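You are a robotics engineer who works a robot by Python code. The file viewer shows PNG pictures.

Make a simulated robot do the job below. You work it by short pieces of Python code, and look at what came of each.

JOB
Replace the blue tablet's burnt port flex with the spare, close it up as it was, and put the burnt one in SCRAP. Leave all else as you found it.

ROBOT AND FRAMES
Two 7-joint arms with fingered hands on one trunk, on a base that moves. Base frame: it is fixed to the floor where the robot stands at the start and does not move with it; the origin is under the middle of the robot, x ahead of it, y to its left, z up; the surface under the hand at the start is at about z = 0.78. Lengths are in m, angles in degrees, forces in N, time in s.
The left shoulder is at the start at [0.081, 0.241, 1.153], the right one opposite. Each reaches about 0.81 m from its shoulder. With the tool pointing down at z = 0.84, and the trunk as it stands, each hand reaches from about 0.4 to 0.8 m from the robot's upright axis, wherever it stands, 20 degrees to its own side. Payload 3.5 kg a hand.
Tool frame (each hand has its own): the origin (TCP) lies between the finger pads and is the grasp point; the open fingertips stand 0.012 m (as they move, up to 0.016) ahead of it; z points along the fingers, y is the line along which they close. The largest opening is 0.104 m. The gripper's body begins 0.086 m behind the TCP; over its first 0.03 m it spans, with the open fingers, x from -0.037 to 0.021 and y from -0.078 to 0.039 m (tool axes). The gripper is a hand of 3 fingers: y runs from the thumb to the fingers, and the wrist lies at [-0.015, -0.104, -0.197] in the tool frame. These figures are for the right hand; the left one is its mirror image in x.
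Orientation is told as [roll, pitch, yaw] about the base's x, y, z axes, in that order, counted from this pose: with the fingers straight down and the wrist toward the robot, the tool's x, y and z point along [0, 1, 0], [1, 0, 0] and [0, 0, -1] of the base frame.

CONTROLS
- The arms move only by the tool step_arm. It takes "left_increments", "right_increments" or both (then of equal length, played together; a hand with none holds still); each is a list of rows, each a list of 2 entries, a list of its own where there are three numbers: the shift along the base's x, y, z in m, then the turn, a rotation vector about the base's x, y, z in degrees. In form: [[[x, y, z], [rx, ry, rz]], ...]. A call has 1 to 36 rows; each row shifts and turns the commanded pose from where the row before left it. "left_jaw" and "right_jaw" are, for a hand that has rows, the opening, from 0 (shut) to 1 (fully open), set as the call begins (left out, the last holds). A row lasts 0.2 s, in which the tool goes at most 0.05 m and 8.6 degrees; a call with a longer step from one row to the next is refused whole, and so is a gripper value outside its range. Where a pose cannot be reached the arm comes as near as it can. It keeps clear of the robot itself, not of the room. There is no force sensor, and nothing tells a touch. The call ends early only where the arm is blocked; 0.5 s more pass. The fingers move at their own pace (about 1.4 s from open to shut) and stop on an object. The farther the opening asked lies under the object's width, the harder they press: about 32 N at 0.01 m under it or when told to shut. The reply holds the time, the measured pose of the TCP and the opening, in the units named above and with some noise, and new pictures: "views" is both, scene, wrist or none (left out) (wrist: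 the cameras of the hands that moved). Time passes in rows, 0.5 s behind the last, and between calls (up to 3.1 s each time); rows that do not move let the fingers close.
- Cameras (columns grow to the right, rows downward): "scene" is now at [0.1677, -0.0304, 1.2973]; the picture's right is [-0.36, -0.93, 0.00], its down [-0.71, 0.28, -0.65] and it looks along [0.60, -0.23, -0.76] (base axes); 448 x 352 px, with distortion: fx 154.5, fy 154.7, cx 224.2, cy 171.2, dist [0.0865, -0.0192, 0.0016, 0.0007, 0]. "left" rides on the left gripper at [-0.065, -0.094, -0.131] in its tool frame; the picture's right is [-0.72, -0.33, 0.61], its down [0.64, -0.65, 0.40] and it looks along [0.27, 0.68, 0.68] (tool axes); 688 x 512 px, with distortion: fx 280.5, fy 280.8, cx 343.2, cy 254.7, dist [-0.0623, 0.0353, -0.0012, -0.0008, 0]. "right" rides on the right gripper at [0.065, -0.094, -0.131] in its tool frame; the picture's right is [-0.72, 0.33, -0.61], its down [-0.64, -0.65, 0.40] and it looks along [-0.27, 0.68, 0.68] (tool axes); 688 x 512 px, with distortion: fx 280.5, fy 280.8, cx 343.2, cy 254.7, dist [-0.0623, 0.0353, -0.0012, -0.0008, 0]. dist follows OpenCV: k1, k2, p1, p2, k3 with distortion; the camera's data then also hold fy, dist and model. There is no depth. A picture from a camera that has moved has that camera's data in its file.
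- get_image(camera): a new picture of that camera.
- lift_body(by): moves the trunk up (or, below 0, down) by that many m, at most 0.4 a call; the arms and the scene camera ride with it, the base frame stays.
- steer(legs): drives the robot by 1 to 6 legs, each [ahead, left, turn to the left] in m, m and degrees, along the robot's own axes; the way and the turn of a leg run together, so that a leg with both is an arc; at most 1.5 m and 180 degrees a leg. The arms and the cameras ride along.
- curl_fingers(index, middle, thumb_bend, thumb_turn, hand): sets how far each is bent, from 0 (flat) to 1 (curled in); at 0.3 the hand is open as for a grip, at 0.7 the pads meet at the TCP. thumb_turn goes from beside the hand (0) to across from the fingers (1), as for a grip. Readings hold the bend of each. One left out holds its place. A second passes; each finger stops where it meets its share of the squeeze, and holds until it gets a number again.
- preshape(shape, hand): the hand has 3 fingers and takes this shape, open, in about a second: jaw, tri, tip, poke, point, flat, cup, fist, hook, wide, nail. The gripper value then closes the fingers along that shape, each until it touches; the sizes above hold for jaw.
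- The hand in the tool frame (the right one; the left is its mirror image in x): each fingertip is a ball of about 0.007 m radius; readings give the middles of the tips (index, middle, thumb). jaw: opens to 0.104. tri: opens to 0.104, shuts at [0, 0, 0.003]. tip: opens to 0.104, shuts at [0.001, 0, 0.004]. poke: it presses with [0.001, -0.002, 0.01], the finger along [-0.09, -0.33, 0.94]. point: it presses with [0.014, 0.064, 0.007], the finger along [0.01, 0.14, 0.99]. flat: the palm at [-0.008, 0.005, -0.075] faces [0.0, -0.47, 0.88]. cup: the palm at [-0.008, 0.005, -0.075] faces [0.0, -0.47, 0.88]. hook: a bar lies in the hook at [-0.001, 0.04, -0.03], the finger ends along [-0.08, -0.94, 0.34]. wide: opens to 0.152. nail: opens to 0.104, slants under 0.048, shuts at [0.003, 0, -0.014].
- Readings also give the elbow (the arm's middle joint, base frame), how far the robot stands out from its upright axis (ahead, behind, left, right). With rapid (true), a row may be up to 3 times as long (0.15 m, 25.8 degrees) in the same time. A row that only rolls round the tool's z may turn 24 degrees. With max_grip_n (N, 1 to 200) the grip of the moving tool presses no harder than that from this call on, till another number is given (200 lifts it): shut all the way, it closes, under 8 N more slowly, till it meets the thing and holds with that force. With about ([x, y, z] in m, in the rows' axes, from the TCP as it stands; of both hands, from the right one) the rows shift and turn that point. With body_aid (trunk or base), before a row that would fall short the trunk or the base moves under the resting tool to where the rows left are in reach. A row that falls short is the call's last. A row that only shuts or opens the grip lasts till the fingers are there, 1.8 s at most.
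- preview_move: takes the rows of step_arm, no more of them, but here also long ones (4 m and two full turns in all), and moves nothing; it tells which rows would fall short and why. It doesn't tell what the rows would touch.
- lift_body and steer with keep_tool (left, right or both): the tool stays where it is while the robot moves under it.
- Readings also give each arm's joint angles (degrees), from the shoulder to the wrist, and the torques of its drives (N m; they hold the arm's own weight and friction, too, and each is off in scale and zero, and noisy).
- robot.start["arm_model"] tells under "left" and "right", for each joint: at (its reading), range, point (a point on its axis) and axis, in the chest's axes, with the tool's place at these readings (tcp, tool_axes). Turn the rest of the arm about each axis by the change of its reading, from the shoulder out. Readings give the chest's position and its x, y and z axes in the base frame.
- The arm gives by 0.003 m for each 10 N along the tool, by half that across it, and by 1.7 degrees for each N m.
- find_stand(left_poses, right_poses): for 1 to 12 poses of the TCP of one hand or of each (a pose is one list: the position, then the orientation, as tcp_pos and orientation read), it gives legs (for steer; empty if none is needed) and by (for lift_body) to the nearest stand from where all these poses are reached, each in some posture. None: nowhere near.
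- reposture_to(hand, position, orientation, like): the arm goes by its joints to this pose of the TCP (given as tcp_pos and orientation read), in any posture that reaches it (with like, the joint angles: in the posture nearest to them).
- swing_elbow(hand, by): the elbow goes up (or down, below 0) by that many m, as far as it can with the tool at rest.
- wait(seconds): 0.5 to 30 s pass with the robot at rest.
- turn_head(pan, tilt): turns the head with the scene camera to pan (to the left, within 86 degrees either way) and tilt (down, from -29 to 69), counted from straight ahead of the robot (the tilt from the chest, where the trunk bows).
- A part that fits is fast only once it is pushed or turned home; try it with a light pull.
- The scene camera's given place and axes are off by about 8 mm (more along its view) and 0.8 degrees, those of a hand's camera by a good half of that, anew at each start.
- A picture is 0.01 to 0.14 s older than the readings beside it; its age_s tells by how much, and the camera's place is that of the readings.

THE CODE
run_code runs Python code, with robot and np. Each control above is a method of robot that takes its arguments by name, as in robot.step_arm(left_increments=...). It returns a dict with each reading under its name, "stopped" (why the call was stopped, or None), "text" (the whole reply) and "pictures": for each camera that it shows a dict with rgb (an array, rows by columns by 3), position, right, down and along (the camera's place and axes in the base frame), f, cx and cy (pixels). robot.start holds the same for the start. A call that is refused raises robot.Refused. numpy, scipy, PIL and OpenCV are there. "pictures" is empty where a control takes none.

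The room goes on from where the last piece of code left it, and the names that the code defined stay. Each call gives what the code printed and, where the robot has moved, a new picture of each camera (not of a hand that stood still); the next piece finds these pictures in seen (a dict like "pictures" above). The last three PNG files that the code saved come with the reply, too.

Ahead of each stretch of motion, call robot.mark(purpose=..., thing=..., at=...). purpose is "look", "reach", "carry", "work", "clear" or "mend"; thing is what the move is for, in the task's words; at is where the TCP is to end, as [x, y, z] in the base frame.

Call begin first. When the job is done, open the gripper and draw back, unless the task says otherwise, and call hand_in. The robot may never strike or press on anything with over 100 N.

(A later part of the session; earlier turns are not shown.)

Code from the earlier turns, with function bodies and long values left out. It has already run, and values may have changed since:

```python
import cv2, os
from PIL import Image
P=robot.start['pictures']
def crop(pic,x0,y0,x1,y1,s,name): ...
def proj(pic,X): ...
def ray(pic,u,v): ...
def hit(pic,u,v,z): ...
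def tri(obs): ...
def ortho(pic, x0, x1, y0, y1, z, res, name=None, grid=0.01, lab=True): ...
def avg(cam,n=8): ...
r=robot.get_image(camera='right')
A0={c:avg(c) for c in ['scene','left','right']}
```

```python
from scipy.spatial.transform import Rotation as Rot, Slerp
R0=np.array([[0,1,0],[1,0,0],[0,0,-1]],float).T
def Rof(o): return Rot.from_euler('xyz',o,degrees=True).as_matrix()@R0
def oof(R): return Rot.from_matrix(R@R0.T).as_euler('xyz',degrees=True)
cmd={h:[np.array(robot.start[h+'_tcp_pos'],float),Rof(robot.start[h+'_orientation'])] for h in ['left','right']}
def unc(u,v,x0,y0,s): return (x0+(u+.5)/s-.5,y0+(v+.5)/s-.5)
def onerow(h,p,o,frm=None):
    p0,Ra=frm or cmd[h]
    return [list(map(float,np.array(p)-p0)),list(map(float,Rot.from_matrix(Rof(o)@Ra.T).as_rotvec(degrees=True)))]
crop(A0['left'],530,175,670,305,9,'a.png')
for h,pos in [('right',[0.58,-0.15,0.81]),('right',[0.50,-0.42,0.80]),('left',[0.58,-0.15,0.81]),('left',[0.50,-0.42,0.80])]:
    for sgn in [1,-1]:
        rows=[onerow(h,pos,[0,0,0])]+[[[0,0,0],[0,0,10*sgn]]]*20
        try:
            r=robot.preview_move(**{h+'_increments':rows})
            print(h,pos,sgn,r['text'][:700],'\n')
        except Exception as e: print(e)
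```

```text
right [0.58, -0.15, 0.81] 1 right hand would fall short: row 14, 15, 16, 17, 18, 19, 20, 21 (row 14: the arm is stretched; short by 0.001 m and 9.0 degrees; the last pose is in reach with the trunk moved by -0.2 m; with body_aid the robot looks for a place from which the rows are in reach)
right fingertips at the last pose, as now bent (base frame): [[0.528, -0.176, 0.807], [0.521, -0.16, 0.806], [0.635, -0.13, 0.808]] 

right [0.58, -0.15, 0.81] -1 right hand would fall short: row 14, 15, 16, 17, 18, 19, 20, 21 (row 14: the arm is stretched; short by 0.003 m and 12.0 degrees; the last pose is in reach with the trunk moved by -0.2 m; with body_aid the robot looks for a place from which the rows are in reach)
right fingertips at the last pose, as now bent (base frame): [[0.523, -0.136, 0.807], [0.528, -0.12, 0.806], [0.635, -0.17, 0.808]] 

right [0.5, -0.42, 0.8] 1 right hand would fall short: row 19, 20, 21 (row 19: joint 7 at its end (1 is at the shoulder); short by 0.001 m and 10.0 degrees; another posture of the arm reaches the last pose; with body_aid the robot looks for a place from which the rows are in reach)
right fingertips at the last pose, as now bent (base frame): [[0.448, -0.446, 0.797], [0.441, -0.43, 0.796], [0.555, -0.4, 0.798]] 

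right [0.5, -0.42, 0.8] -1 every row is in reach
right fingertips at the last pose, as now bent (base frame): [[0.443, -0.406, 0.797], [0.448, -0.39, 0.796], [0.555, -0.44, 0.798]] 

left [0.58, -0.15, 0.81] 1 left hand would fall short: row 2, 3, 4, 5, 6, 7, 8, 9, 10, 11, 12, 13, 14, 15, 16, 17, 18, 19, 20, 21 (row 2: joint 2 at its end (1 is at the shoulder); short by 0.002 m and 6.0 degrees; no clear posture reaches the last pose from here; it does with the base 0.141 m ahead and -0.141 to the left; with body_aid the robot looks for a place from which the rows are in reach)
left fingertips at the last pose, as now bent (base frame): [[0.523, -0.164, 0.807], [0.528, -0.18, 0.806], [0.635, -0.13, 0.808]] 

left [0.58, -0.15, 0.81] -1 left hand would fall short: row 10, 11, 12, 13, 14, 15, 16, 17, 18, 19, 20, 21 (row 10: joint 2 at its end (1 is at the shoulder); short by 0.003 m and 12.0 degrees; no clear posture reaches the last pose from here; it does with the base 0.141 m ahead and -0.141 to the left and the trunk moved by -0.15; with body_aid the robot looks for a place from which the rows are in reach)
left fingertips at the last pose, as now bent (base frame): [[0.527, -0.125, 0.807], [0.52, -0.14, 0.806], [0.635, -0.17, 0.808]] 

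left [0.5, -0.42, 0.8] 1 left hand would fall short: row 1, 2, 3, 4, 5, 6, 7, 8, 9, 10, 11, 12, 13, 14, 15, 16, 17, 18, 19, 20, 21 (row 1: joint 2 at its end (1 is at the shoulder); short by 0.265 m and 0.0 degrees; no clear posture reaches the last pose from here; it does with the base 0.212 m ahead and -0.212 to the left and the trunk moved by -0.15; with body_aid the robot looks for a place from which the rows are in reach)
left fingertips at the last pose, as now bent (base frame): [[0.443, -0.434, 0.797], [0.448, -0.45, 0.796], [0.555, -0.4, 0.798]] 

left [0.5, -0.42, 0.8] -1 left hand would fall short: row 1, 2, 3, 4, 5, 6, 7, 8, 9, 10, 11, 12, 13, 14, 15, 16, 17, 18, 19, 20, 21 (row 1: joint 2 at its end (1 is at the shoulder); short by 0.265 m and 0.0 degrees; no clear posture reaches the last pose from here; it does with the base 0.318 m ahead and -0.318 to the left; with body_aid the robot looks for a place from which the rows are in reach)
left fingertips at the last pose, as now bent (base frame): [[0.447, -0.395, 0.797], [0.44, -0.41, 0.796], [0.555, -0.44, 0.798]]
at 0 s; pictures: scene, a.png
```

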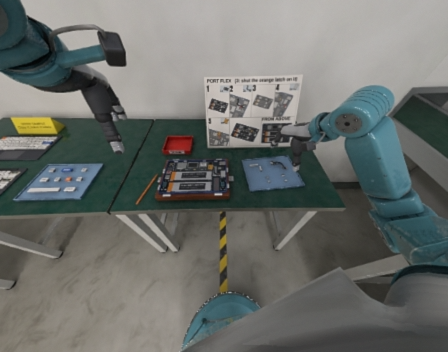

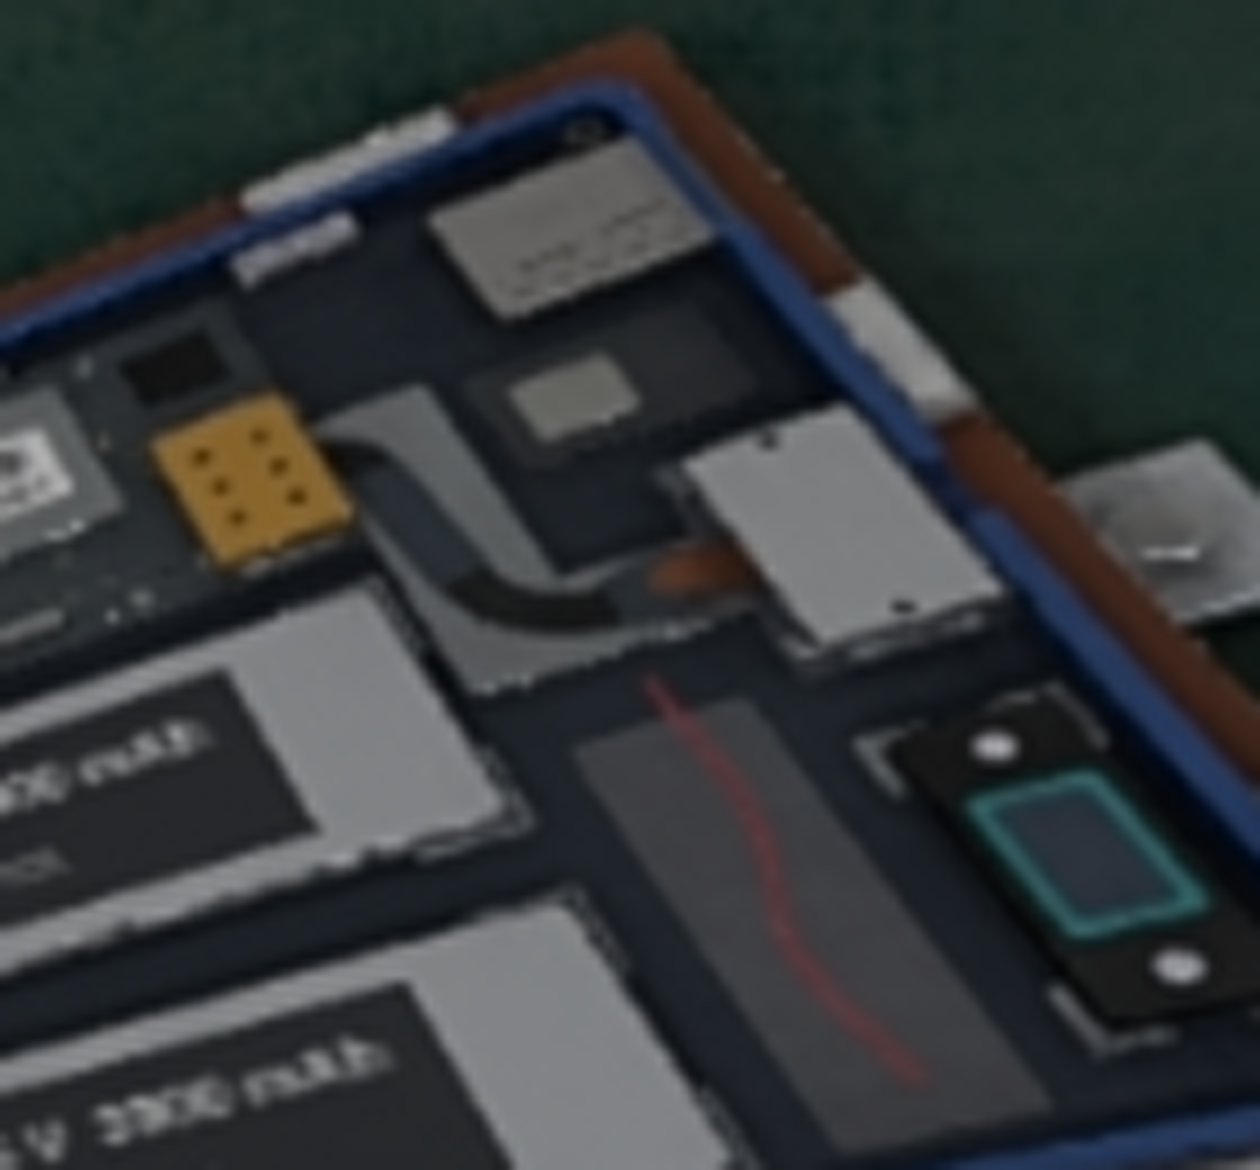

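```python
cR=lambda u,v:unc(u,v,120,100,9); cL=lambda u,v:unc(u,v,530,175,9)
F={'g_nl':((410,212),(228,566)),'g_fl':((597,205),(152,440)),'g_fr':((665,318),(275,393)),'g_nr':((475,335),(352,515)),
'b_hn':((345,682),(903,606)),'b_hf':((592,640),(769,440)),'b_nl':((287,617),(822,643)),'b_fl':((560,577),(683,462)),'b_fr':((643,700),(845,402)),'b_nr':((368,754),(1002,588)),
'spk':((127,707),(994,745)),'bolt':((545,1020),(1160,530)),'sheet':((690,447),(420,385))}
for k,(a,b) in F.items():
    X,e=tri([(A0['right'],*cR(*a)),(A0['left'],*cL(*b))]); print(k,np.round(X,4),e)
# card
X,e=tri([(A0['right'],*unc(52,505,250,0,4)),(A0['left'],*unc(422,870,420,0,5)),(A0['scene'],*unc(465,527,130,60,6))]);print('card bl',X,e)
X,e=tri([(A0['right'],*unc(640,55,250,0,4)),(A0['left'],*unc(112,70,420,0,5))]);print('card 1 corner',X,e)
print('scrap', [np.round(hit(A0['left'],u,v,0.80),3) for u,v in [(392,195),(448,165),(467,207),(405,236)]])
```

```text
g_nl [ 0.5852 -0.1228  0.8106] [array([ 1.4, -0.3]), array([0.3, 1. ])]
g_fl [ 0.6088 -0.1311  0.8101] [array([ 1.8, -0.5]), array([0.4, 1.4])]
g_fr [ 0.6027 -0.1474  0.8094] [array([ 2.1, -0.6]), array([0.5, 1.7])]
g_nr [ 0.5795 -0.1388  0.8094] [array([ 2.6, -0.7]), array([0.6, 2. ])]
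b_hn [ 0.526  -0.167   0.8118] [array([ 2.7, -0.8]), array([0.9, 2. ])]
b_hf [ 0.5534 -0.177   0.811 ] [array([ 2.5, -0.8]), array([0.7, 2. ])]
b_nl [ 0.5277 -0.158   0.8118] [array([ 2.6, -0.8]), array([0.8, 1.9])]
b_fl [ 0.5576 -0.1689  0.811 ] [array([ 2.5, -0.8]), array([0.7, 2. ])]
b_fr [ 0.5518 -0.186   0.8109] [array([ 2.7, -0.9]), array([0.8, 2.3])]
b_nr [ 0.5212 -0.1747  0.8115] [array([ 3.1, -1. ]), array([1.1, 2.4])]
spk [ 0.5064 -0.1581  0.8118] [array([ 2.9, -0.9]), array([1.1, 2.1])]
bolt [ 0.5244 -0.2014  0.7852] [array([ 2.6, -1. ]), array([1.1, 2.2])]
sheet [ 0.5917 -0.1613  0.8057] [array([ 2. , -0.6]), array([0.5, 1.7])]
card bl [ 0.75291661 -0.16789935  0.77736235] [array([ 1.1, -1.5]), array([-1.2,  1. ]), array([0.7, 0.4])]
card 1 corner [ 0.88326535 -0.22931333  1.01263957] [array([ 1.4, -0.6]), array([-0. ,  1.7])]
scrap [array([0.89 , 0.006, 0.8  ]), array([ 0.843, -0.117,  0.8  ]), array([ 0.732, -0.079,  0.8  ]), array([0.774, 0.04 , 0.8  ])]
at 0 s; pictures: none, as the robot has not moved
```

```python
LOG=[]
last={}
def show(r,h='right'):
    print('t',r['time'],'stop',r['stopped'],'| pos',r[h+'_tcp_pos'],'ori',r[h+'_orientation'],'w',r[h+'_gripper_width'],'tips',r[h+'_fingertips'],'bend',r[h+'_bend'])
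    print('   q',r[h+'_joint angles'],'tq',r[h+'_joint torques'],'chest',r['chest position'])
def mkrows(h,wps,vmax=0.03,wmax=7.0,ease=True):
    """wps: list of (pos,ori); one smooth run through them"""
    from scipy.interpolate import PchipInterpolator
    ps=[cmd[h][0]]+[np.array(w[0],float) for w in wps]
    Rs=[cmd[h][1]]+[Rof(w[1]) if np.shape(w[1])==(3,) else w[1] for w in wps]
    c=[0]
    for i in range(1,len(ps)):
        a=np.degrees(Rot.from_matrix(Rs[i]@Rs[i-1].T).magnitude())
        vm=wps[i-1][2] if len(wps[i-1])>2 else vmax
        c.append(c[-1]+max(np.linalg.norm(ps[i]-ps[i-1])/vm,a/wmax,1e-3))
    c=np.array(c);n=max(1,int(np.ceil(c[-1]-1e-6)))
    s=np.linspace(0,c[-1],n+1)
    pp=PchipInterpolator(c,np.array(ps))(s) if len(ps)>2 else ps[0]+np.outer(s/c[-1],ps[1]-ps[0])
    RR=Slerp(c,Rot.from_matrix(Rs))(np.clip(s,0,c[-1]))
    rows=[[list(map(float,pp[i+1]-pp[i])),list(map(float,(RR[i+1]*RR[i].inv()).as_rotvec(degrees=True)))] for i in range(n)]
    return rows,ps[-1],Rs[-1]
def go(h,wps,jaw=None,vmax=0.03,wmax=7.0,hold=0,pre=0,quiet=False,**kw):
    global last
    rows,p,R=mkrows(h,wps,vmax,wmax)
    rows=[[[0,0,0],[0,0,0]]]*pre+rows+[[[0,0,0],[0,0,0]]]*hold
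    a={h+'_increments':rows}
    if jaw is not None: a[h+'_jaw']=jaw
    r=robot.step_arm(**a,**kw)
    cmd[h]=[p,R]; last=r; LOG.append((h,p.copy(),R.copy(),{k:v for k,v in r.items() if k!='pictures'}))
    if not quiet:
        show(r,h); print('   cmd',np.round(p,4),np.round(oof(R),2),'rows',len(rows))
    if r['stopped']: print('STOPPED',r['text'])
    return r
V={}
def snap(name,cam='right',n=6):
    p=avg(cam,n); p['cam']=cam; p['read']={k:v for k,v in last.items() if k!='pictures'}; p['cmd']=[cmd[cam][0].copy(),cmd[cam][1].copy()] if cam in cmd else None
    V[name]=p; return p
last=robot.start
for c in ['left','right']:
    p=A0[c];p['cam']=c;p['read']={k:v for k,v in last.items() if k!='pictures'};p['cmd']=[cmd[c][0].copy(),cmd[c][1].copy()];V[c[0]+'0']=p
robot.mark(purpose='reach',thing='gold connector cover',at=[0.594,-0.135,0.81])
r=robot.preshape(shape='nail',hand='right'); show(r); last=r
r=go('right',[([0.50,-0.27,0.905],[0,0,30])],jaw=0.28)
snap('r1')
Image.fromarray(cv2.resize(V['r1']['rgb'],None,fx=2,fy=2,interpolation=cv2.INTER_CUBIC)).save('a.png')
```

```text
t 0.9 stop None | pos [0.4383, -0.3424, 0.9482] ori [0.0, 0.0, 0.0] w 0.103 tips [[0.0002, 0.0578, 0.0027], [-0.0087, -0.004, -0.0429], [-0.0004, -0.0587, 0.002]] bend [0.31, 0.9, 0.3, 0.97]
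   q [23.1, 42.9, 9.6, 134.4, 44.9, -105.1, 23.7] tq [6.54, 7.7, 3.21, 1.89, -0.19, 0.5, 0.05] chest [0.0611, -0.0002, 1.1562]
t 2.4 stop None | pos [0.4992, -0.2696, 0.9054] ori [0.0, 0.1, 30.2] w 0.0329 tips [[0.0023, 0.0212, -0.0142], [-0.0095, -0.0034, -0.0466], [0.0013, -0.0245, -0.0145]] bend [0.71, 0.93, 0.45, 1.0]
   q [33.8, 40.1, -9.0, 117.1, 53.5, -89.4, -0.2] tq [9.36, 6.11, 3.75, 2.99, 0.01, 0.43, 0.11] chest [0.061, -0.0003, 1.1564]
   cmd [ 0.5   -0.27   0.905] [ 0.  0. 30.] rows 5
at 2 s; pictures: scene, right, a.png
```

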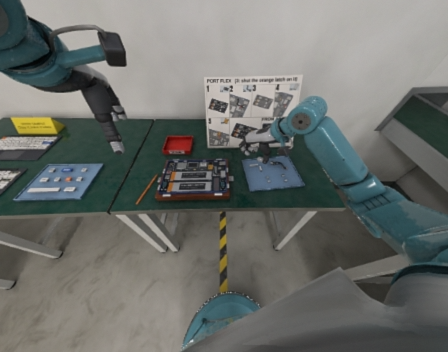

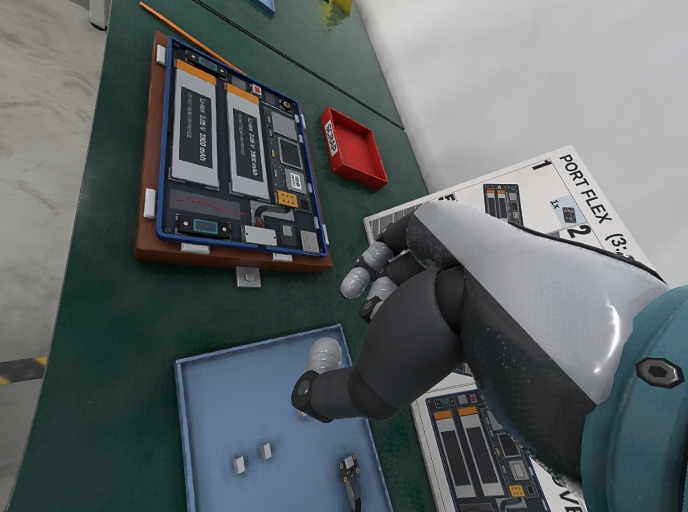

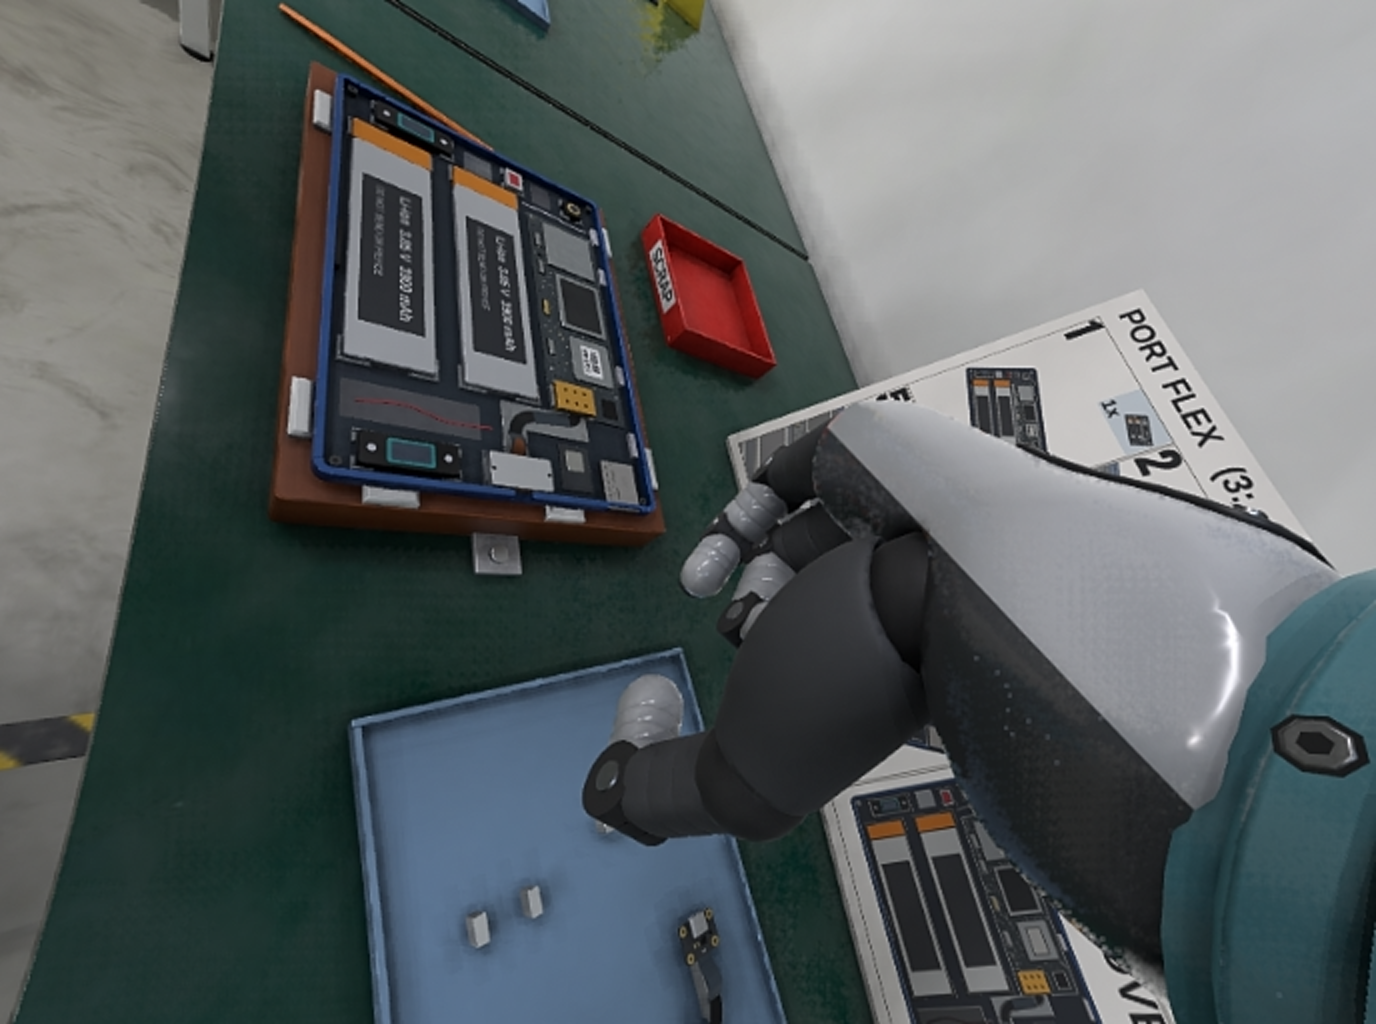

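```python
crop(V['r1'],280,240,400,430,6,'a.png')
crop(V['r1'],230,175,340,265,12,'b.png')
crop(V['r1'],320,380,600,512,5,'c.png')
p=V['r1'];Rm=Rof(last['right_orientation']);t=np.array(last['right_tcp_pos'])
print(proj(p,[t+Rm@np.array(x) for x in last['right_fingertips']]))
print(Rm.T@(p['position']-t), Rm.T@p['along'])
print(robot.get_image(camera='right').keys())
print(last['text'])
```

```text
[[360.73980981 274.70335612]
 [405.66193775 300.61547673]
 [337.42002145 337.54792961]]
[ 0.06539621 -0.09430229 -0.13163561] [-0.26850985  0.68399342  0.67830724]
dict_keys(['stopped', 'text', 'taken', 'pictures'])
time: 2.4
left_tcp_pos: [0.5001, 0.0672, 1.1102]
left_orientation: [0.0, 0.0, -0.1]
left_gripper_width: 0.1036
left_shape: jaw
left_bend: [0.3, 0.3, 0.3, 0.97]
left_fingertips: [[-0.0063, 0.0582, 0.0027], [0.0111, 0.0593, 0.0041], [0.0, -0.0594, 0.0018]]
left_joint angles: [98.2, 19.7, -57.2, 109.0, 58.3, -115.2, 71.3]
left_joint torques: [12.16, 0.35, 5.48, -0.93, -0.43, 0.29, 0.01]
left_elbow: [0.3751, 0.3186, 1.1605]
right_tcp_pos: [0.4992, -0.2696, 0.9054]
right_orientation: [0.0, 0.1, 30.2]
right_gripper_width: 0.0329
right_shape: nail
right_bend: [0.71, 0.93, 0.45, 1.0]
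right_fingertips: [[0.0023, 0.0212, -0.0142], [-0.0095, -0.0034, -0.0466], [0.0013, -0.0245, -0.0145]]
right_joint angles: [33.8, 40.1, -9.0, 117.1, 53.5, -89.4, -0.2]
right_joint torques: [9.36, 6.11, 3.75, 2.99, 0.01, 0.43, 0.11]
right_elbow: [0.2014, -0.427, 0.9499]
right joints allow a turn about the tool's z of: [60.0, -180.0]
trunk travel left (down, up): [-0.25, 0.504]
robot x, y, heading: [0.0011, 0.0024, 0.1]
stands out: [0.576, 0.24, 0.387, 0.506]
chest position: [0.061, -0.0003, 1.1564]
chest axes: [[0.9853, 0.0, -0.1707], [0.0, 1.0, 0.0001], [0.1707, -0.0001, 0.9853]]
head pan, tilt: [-21.2, 49.7]
at 2 s; pictures: a.png, b.png, c.png
```

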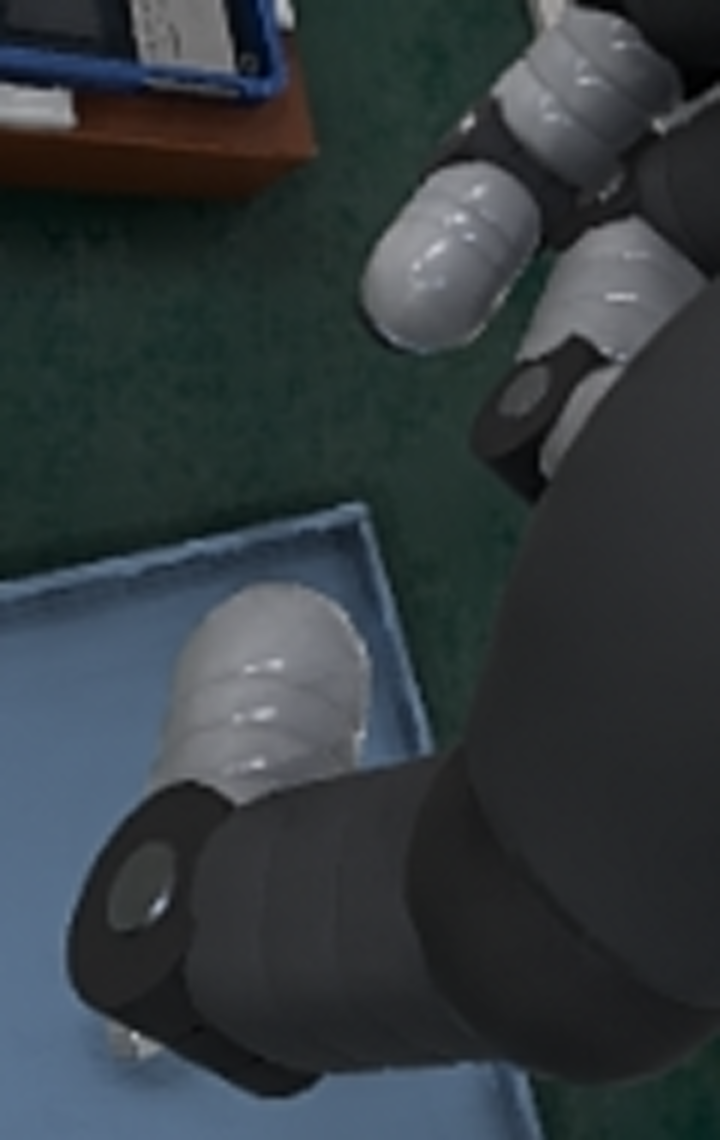

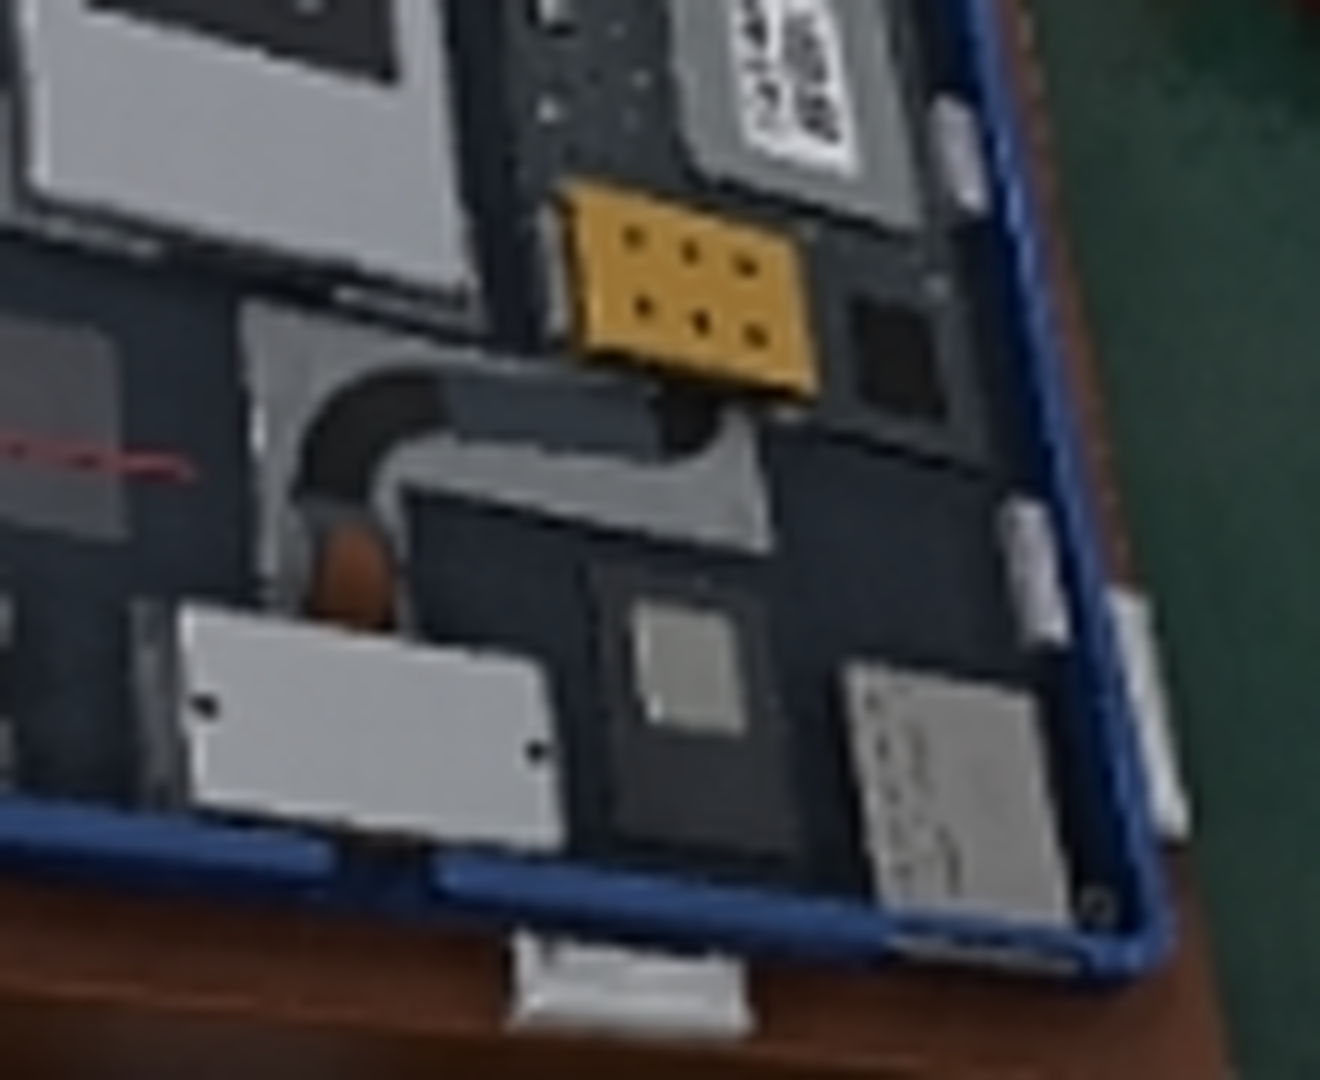

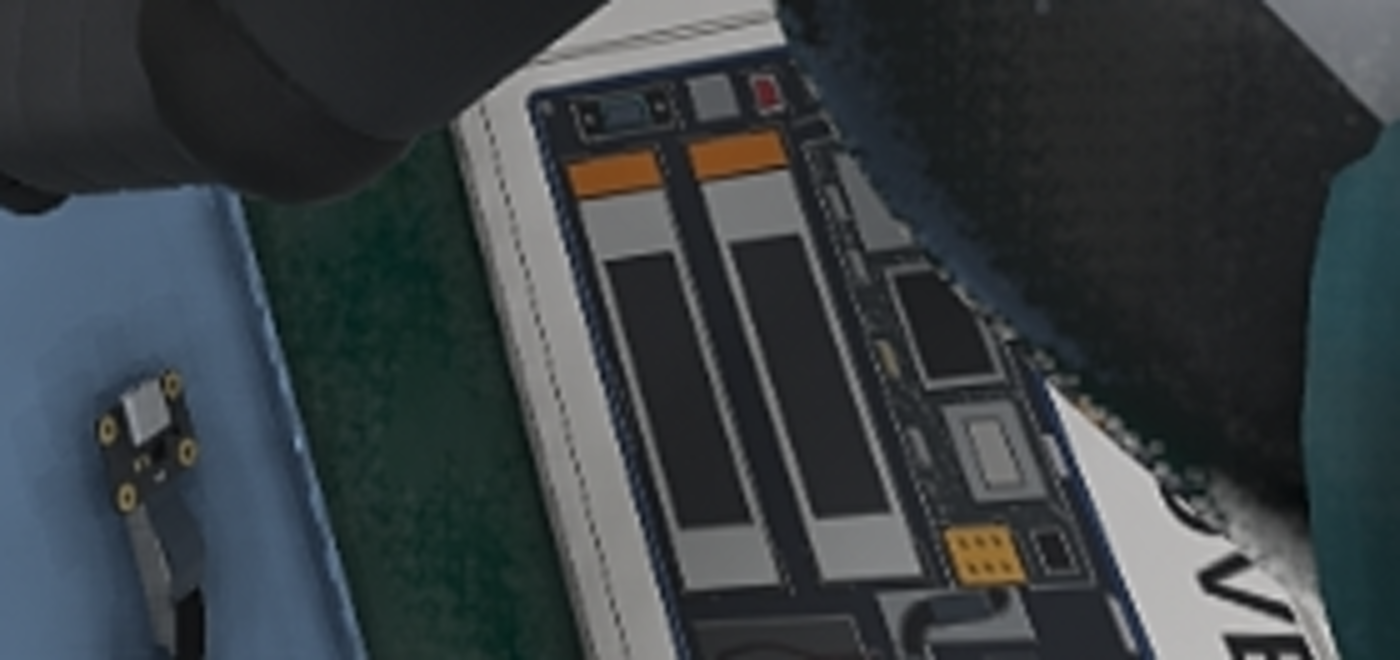

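```python
r=go('right',[([0.590,-0.140,0.845],[0,0,70])])
snap('r2')
crop(V['r2'],220,220,440,440,6,'a.png')
```

```text
t 4.1 stop None | pos [0.5889, -0.14, 0.8449] ori [-0.2, 0.4, 70.2] w 0.0296 tips [[0.0018, 0.022, -0.0143], [-0.0095, -0.0034, -0.0466], [0.0025, -0.0226, -0.0151]] bend [0.71, 0.93, 0.5, 1.0]
   q [57.3, 19.6, -30.1, 73.6, 63.2, -82.9, -45.3] tq [12.99, 2.31, 3.54, 3.92, 0.3, 0.39, 0.1] chest [0.061, -0.0002, 1.1564]
   cmd [ 0.59  -0.14   0.845] [ 0.  0. 70.] rows 6
at 4 s; pictures: scene, right, a.png
```

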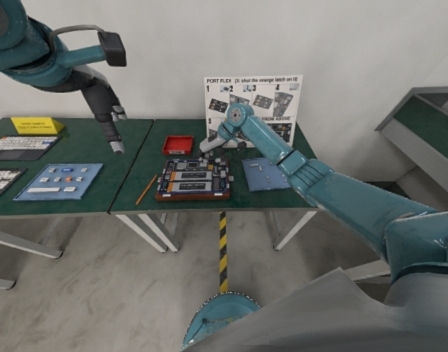

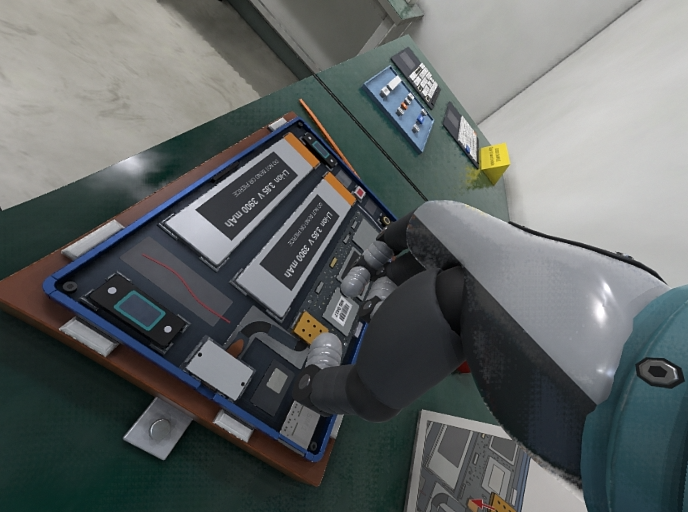

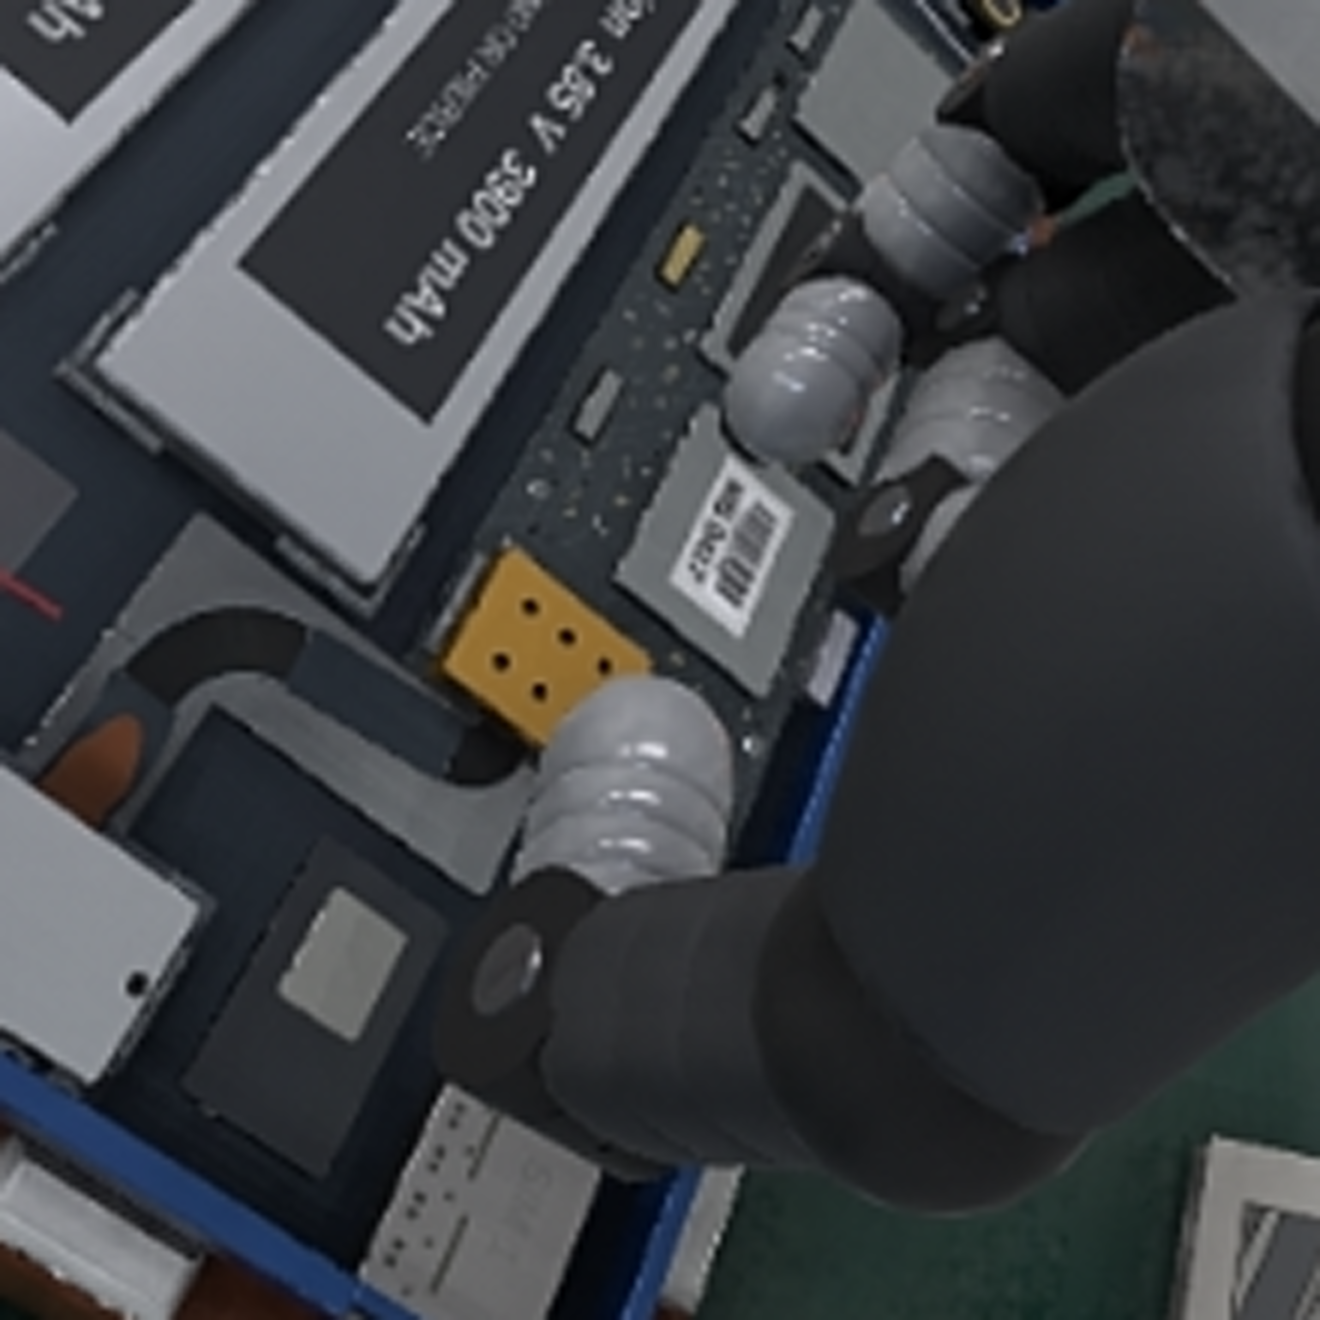

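```python
def camR(p): return np.stack([p['right'],p['down'],p['along']],1)
def rel(p,r,h='right'):
    Rm=Rof(r[h+'_orientation']);t=np.array(r[h+'_tcp_pos'])
    return Rm.T@(p['position']-t), Rm.T@camR(p)
for k in ['r0','r1','r2']:
    a,b=rel(V[k],V[k]['read']);print(k,a.round(4),b.round(4).tolist())
print(seen['right']['position'],V['r2']['position'])
r=robot.wait(seconds=0.5);show(r);last=r
p=robot.get_image(camera='right')['pictures']['right'];a,b=rel(p,r);print(p['position'],a.round(4),b.round(4).tolist())
print(open('now.json').read()[:1500]); print(os.listdir('pics')[:10])
```

```text
r0 [ 0.0659 -0.0947 -0.1323] [[-0.7188, -0.6407, -0.2697], [0.3255, -0.6531, 0.6838], [-0.6143, 0.4038, 0.678]]
r1 [ 0.0654 -0.0943 -0.1316] [[-0.7197, -0.6402, -0.2685], [0.3256, -0.6529, 0.684], [-0.6133, 0.4047, 0.6783]]
r2 [ 0.0654 -0.0938 -0.1322] [[-0.7192, -0.641, -0.2684], [0.3246, -0.6515, 0.6857], [-0.6144, 0.4061, 0.6766]]
[ 0.4955 -0.2051  0.9775] [ 0.4955 -0.2051  0.9775]
t 4.6 stop None | pos [0.5889, -0.1401, 0.8448] ori [-0.3, 0.2, 70.0] w 0.0296 tips [[0.0018, 0.022, -0.0143], [-0.0095, -0.0034, -0.0466], [0.0025, -0.0226, -0.0151]] bend [0.71, 0.93, 0.5, 1.0]
   q [57.1, 19.7, -30.0, 73.8, 63.1, -82.8, -45.0] tq [12.82, 1.62, 3.43, 4.07, 0.39, 0.31, 0.1] chest [0.061, -0.0002, 1.1564]
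[ 0.496  -0.2047  0.9766] [ 0.0645 -0.0929 -0.1318] [[-0.7196, -0.6405, -0.2683], [0.325, -0.6521, 0.685], [-0.6136, 0.4057, 0.6774]]
{"scene": "pics/053_scene", "right": "pics/053_right", "left": "pics/053_left"}
['001_scene.png', '021_right.json', '014_left.png', '053_scene.png', '001_right.png', '044_left.png', '043_right.json', '049_right.json', '047_right.json', '009_scene.png']
at 5 s; pictures: scene
```

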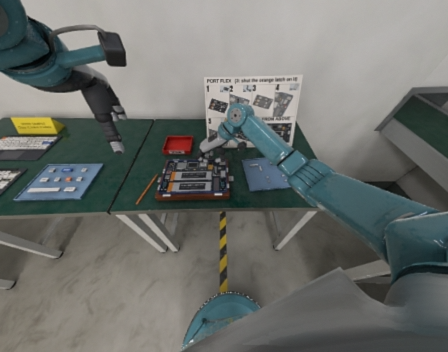

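```python
snap('r2b')
d=cv2.phaseCorrelate(cv2.cvtColor(V['r2']['rgb'],cv2.COLOR_RGB2GRAY)[150:400,50:300].astype(np.float32),cv2.cvtColor(V['r2b']['rgb'],cv2.COLOR_RGB2GRAY)[150:400,50:300].astype(np.float32));print(d)
TH=np.radians(-20.0); O=np.array([0.594,-0.135,0])
def setframe(th):
    global TH,E1,E2,RT
    TH=th;E1=np.array([np.cos(TH),np.sin(TH),0]);E2=np.array([-np.sin(TH),np.cos(TH),0]);RT=np.stack([E1,E2,[0,0,1]],1)
setframe(TH)
def W(a,b,z): return O+E1*a/1000+E2*b/1000+np.array([0,0,z/1000])   # mm in tablet frame -> base
def T(X): return ((np.array(X)-O)@RT*1000)
def orthoT(pic,a0,a1,b0,b1,z,res,name=None,grid=10,pts=None):
    H=int(round((a1-a0)/res));Wd=int(round((b1-b0)/res))
    aa=a1-(np.arange(H)+.5)*res; bb=b1-(np.arange(Wd)+.5)*res
    AA,BB=np.meshgrid(aa,bb,indexing='ij')
    X=O+np.outer(AA.ravel(),E1)/1000+np.outer(BB.ravel(),E2)/1000+[0,0,z/1000]
    uv=proj(pic,X).reshape(H,Wd,2).astype(np.float32)
    im=np.ascontiguousarray(cv2.remap(pic['rgb'],uv[...,0],uv[...,1],cv2.INTER_CUBIC))
    if grid:
        for ga in np.arange(np.ceil(a0/grid)*grid,a1,grid):
            r=int((a1-ga)/res); cv2.line(im,(0,r),(8,r),(255,255,0),1); cv2.putText(im,'%g'%ga,(10,r+4),cv2.FONT_HERSHEY_SIMPLEX,0.4,(255,255,0),1)
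            for gb in np.arange(np.ceil(b0/grid)*grid,b1,grid):
                cv2.circle(im,(int((b1-gb)/res),r),1,(0,255,255),-1)
        for gb in np.arange(np.ceil(b0/grid)*grid,b1,grid):
            c=int((b1-gb)/res); cv2.line(im,(c,0),(c,8),(255,255,0),1); cv2.putText(im,'%g'%gb,(c-12,20),cv2.FONT_HERSHEY_SIMPLEX,0.4,(255,255,0),1)
    if pts is not None:
        for q in pts: cv2.drawMarker(im,(int((b1-q[1])/res),int((a1-q[0])/res)),(255,0,255),cv2.MARKER_CROSS,9,1)
    if name: Image.fromarray(im).save(name)
    return im
ims=[orthoT(V[k],-130,60,-90,200,810,0.4,grid=20) for k in ['r0','r1','r2b','l0']]
Image.fromarray(np.vstack([np.hstack(ims[:2]),np.hstack(ims[2:])])).save('a.png')
```

```text
((0.10739300933451545, -0.20054148014664008), 0.9708243823242187)
at 5 s; pictures: a.png
```

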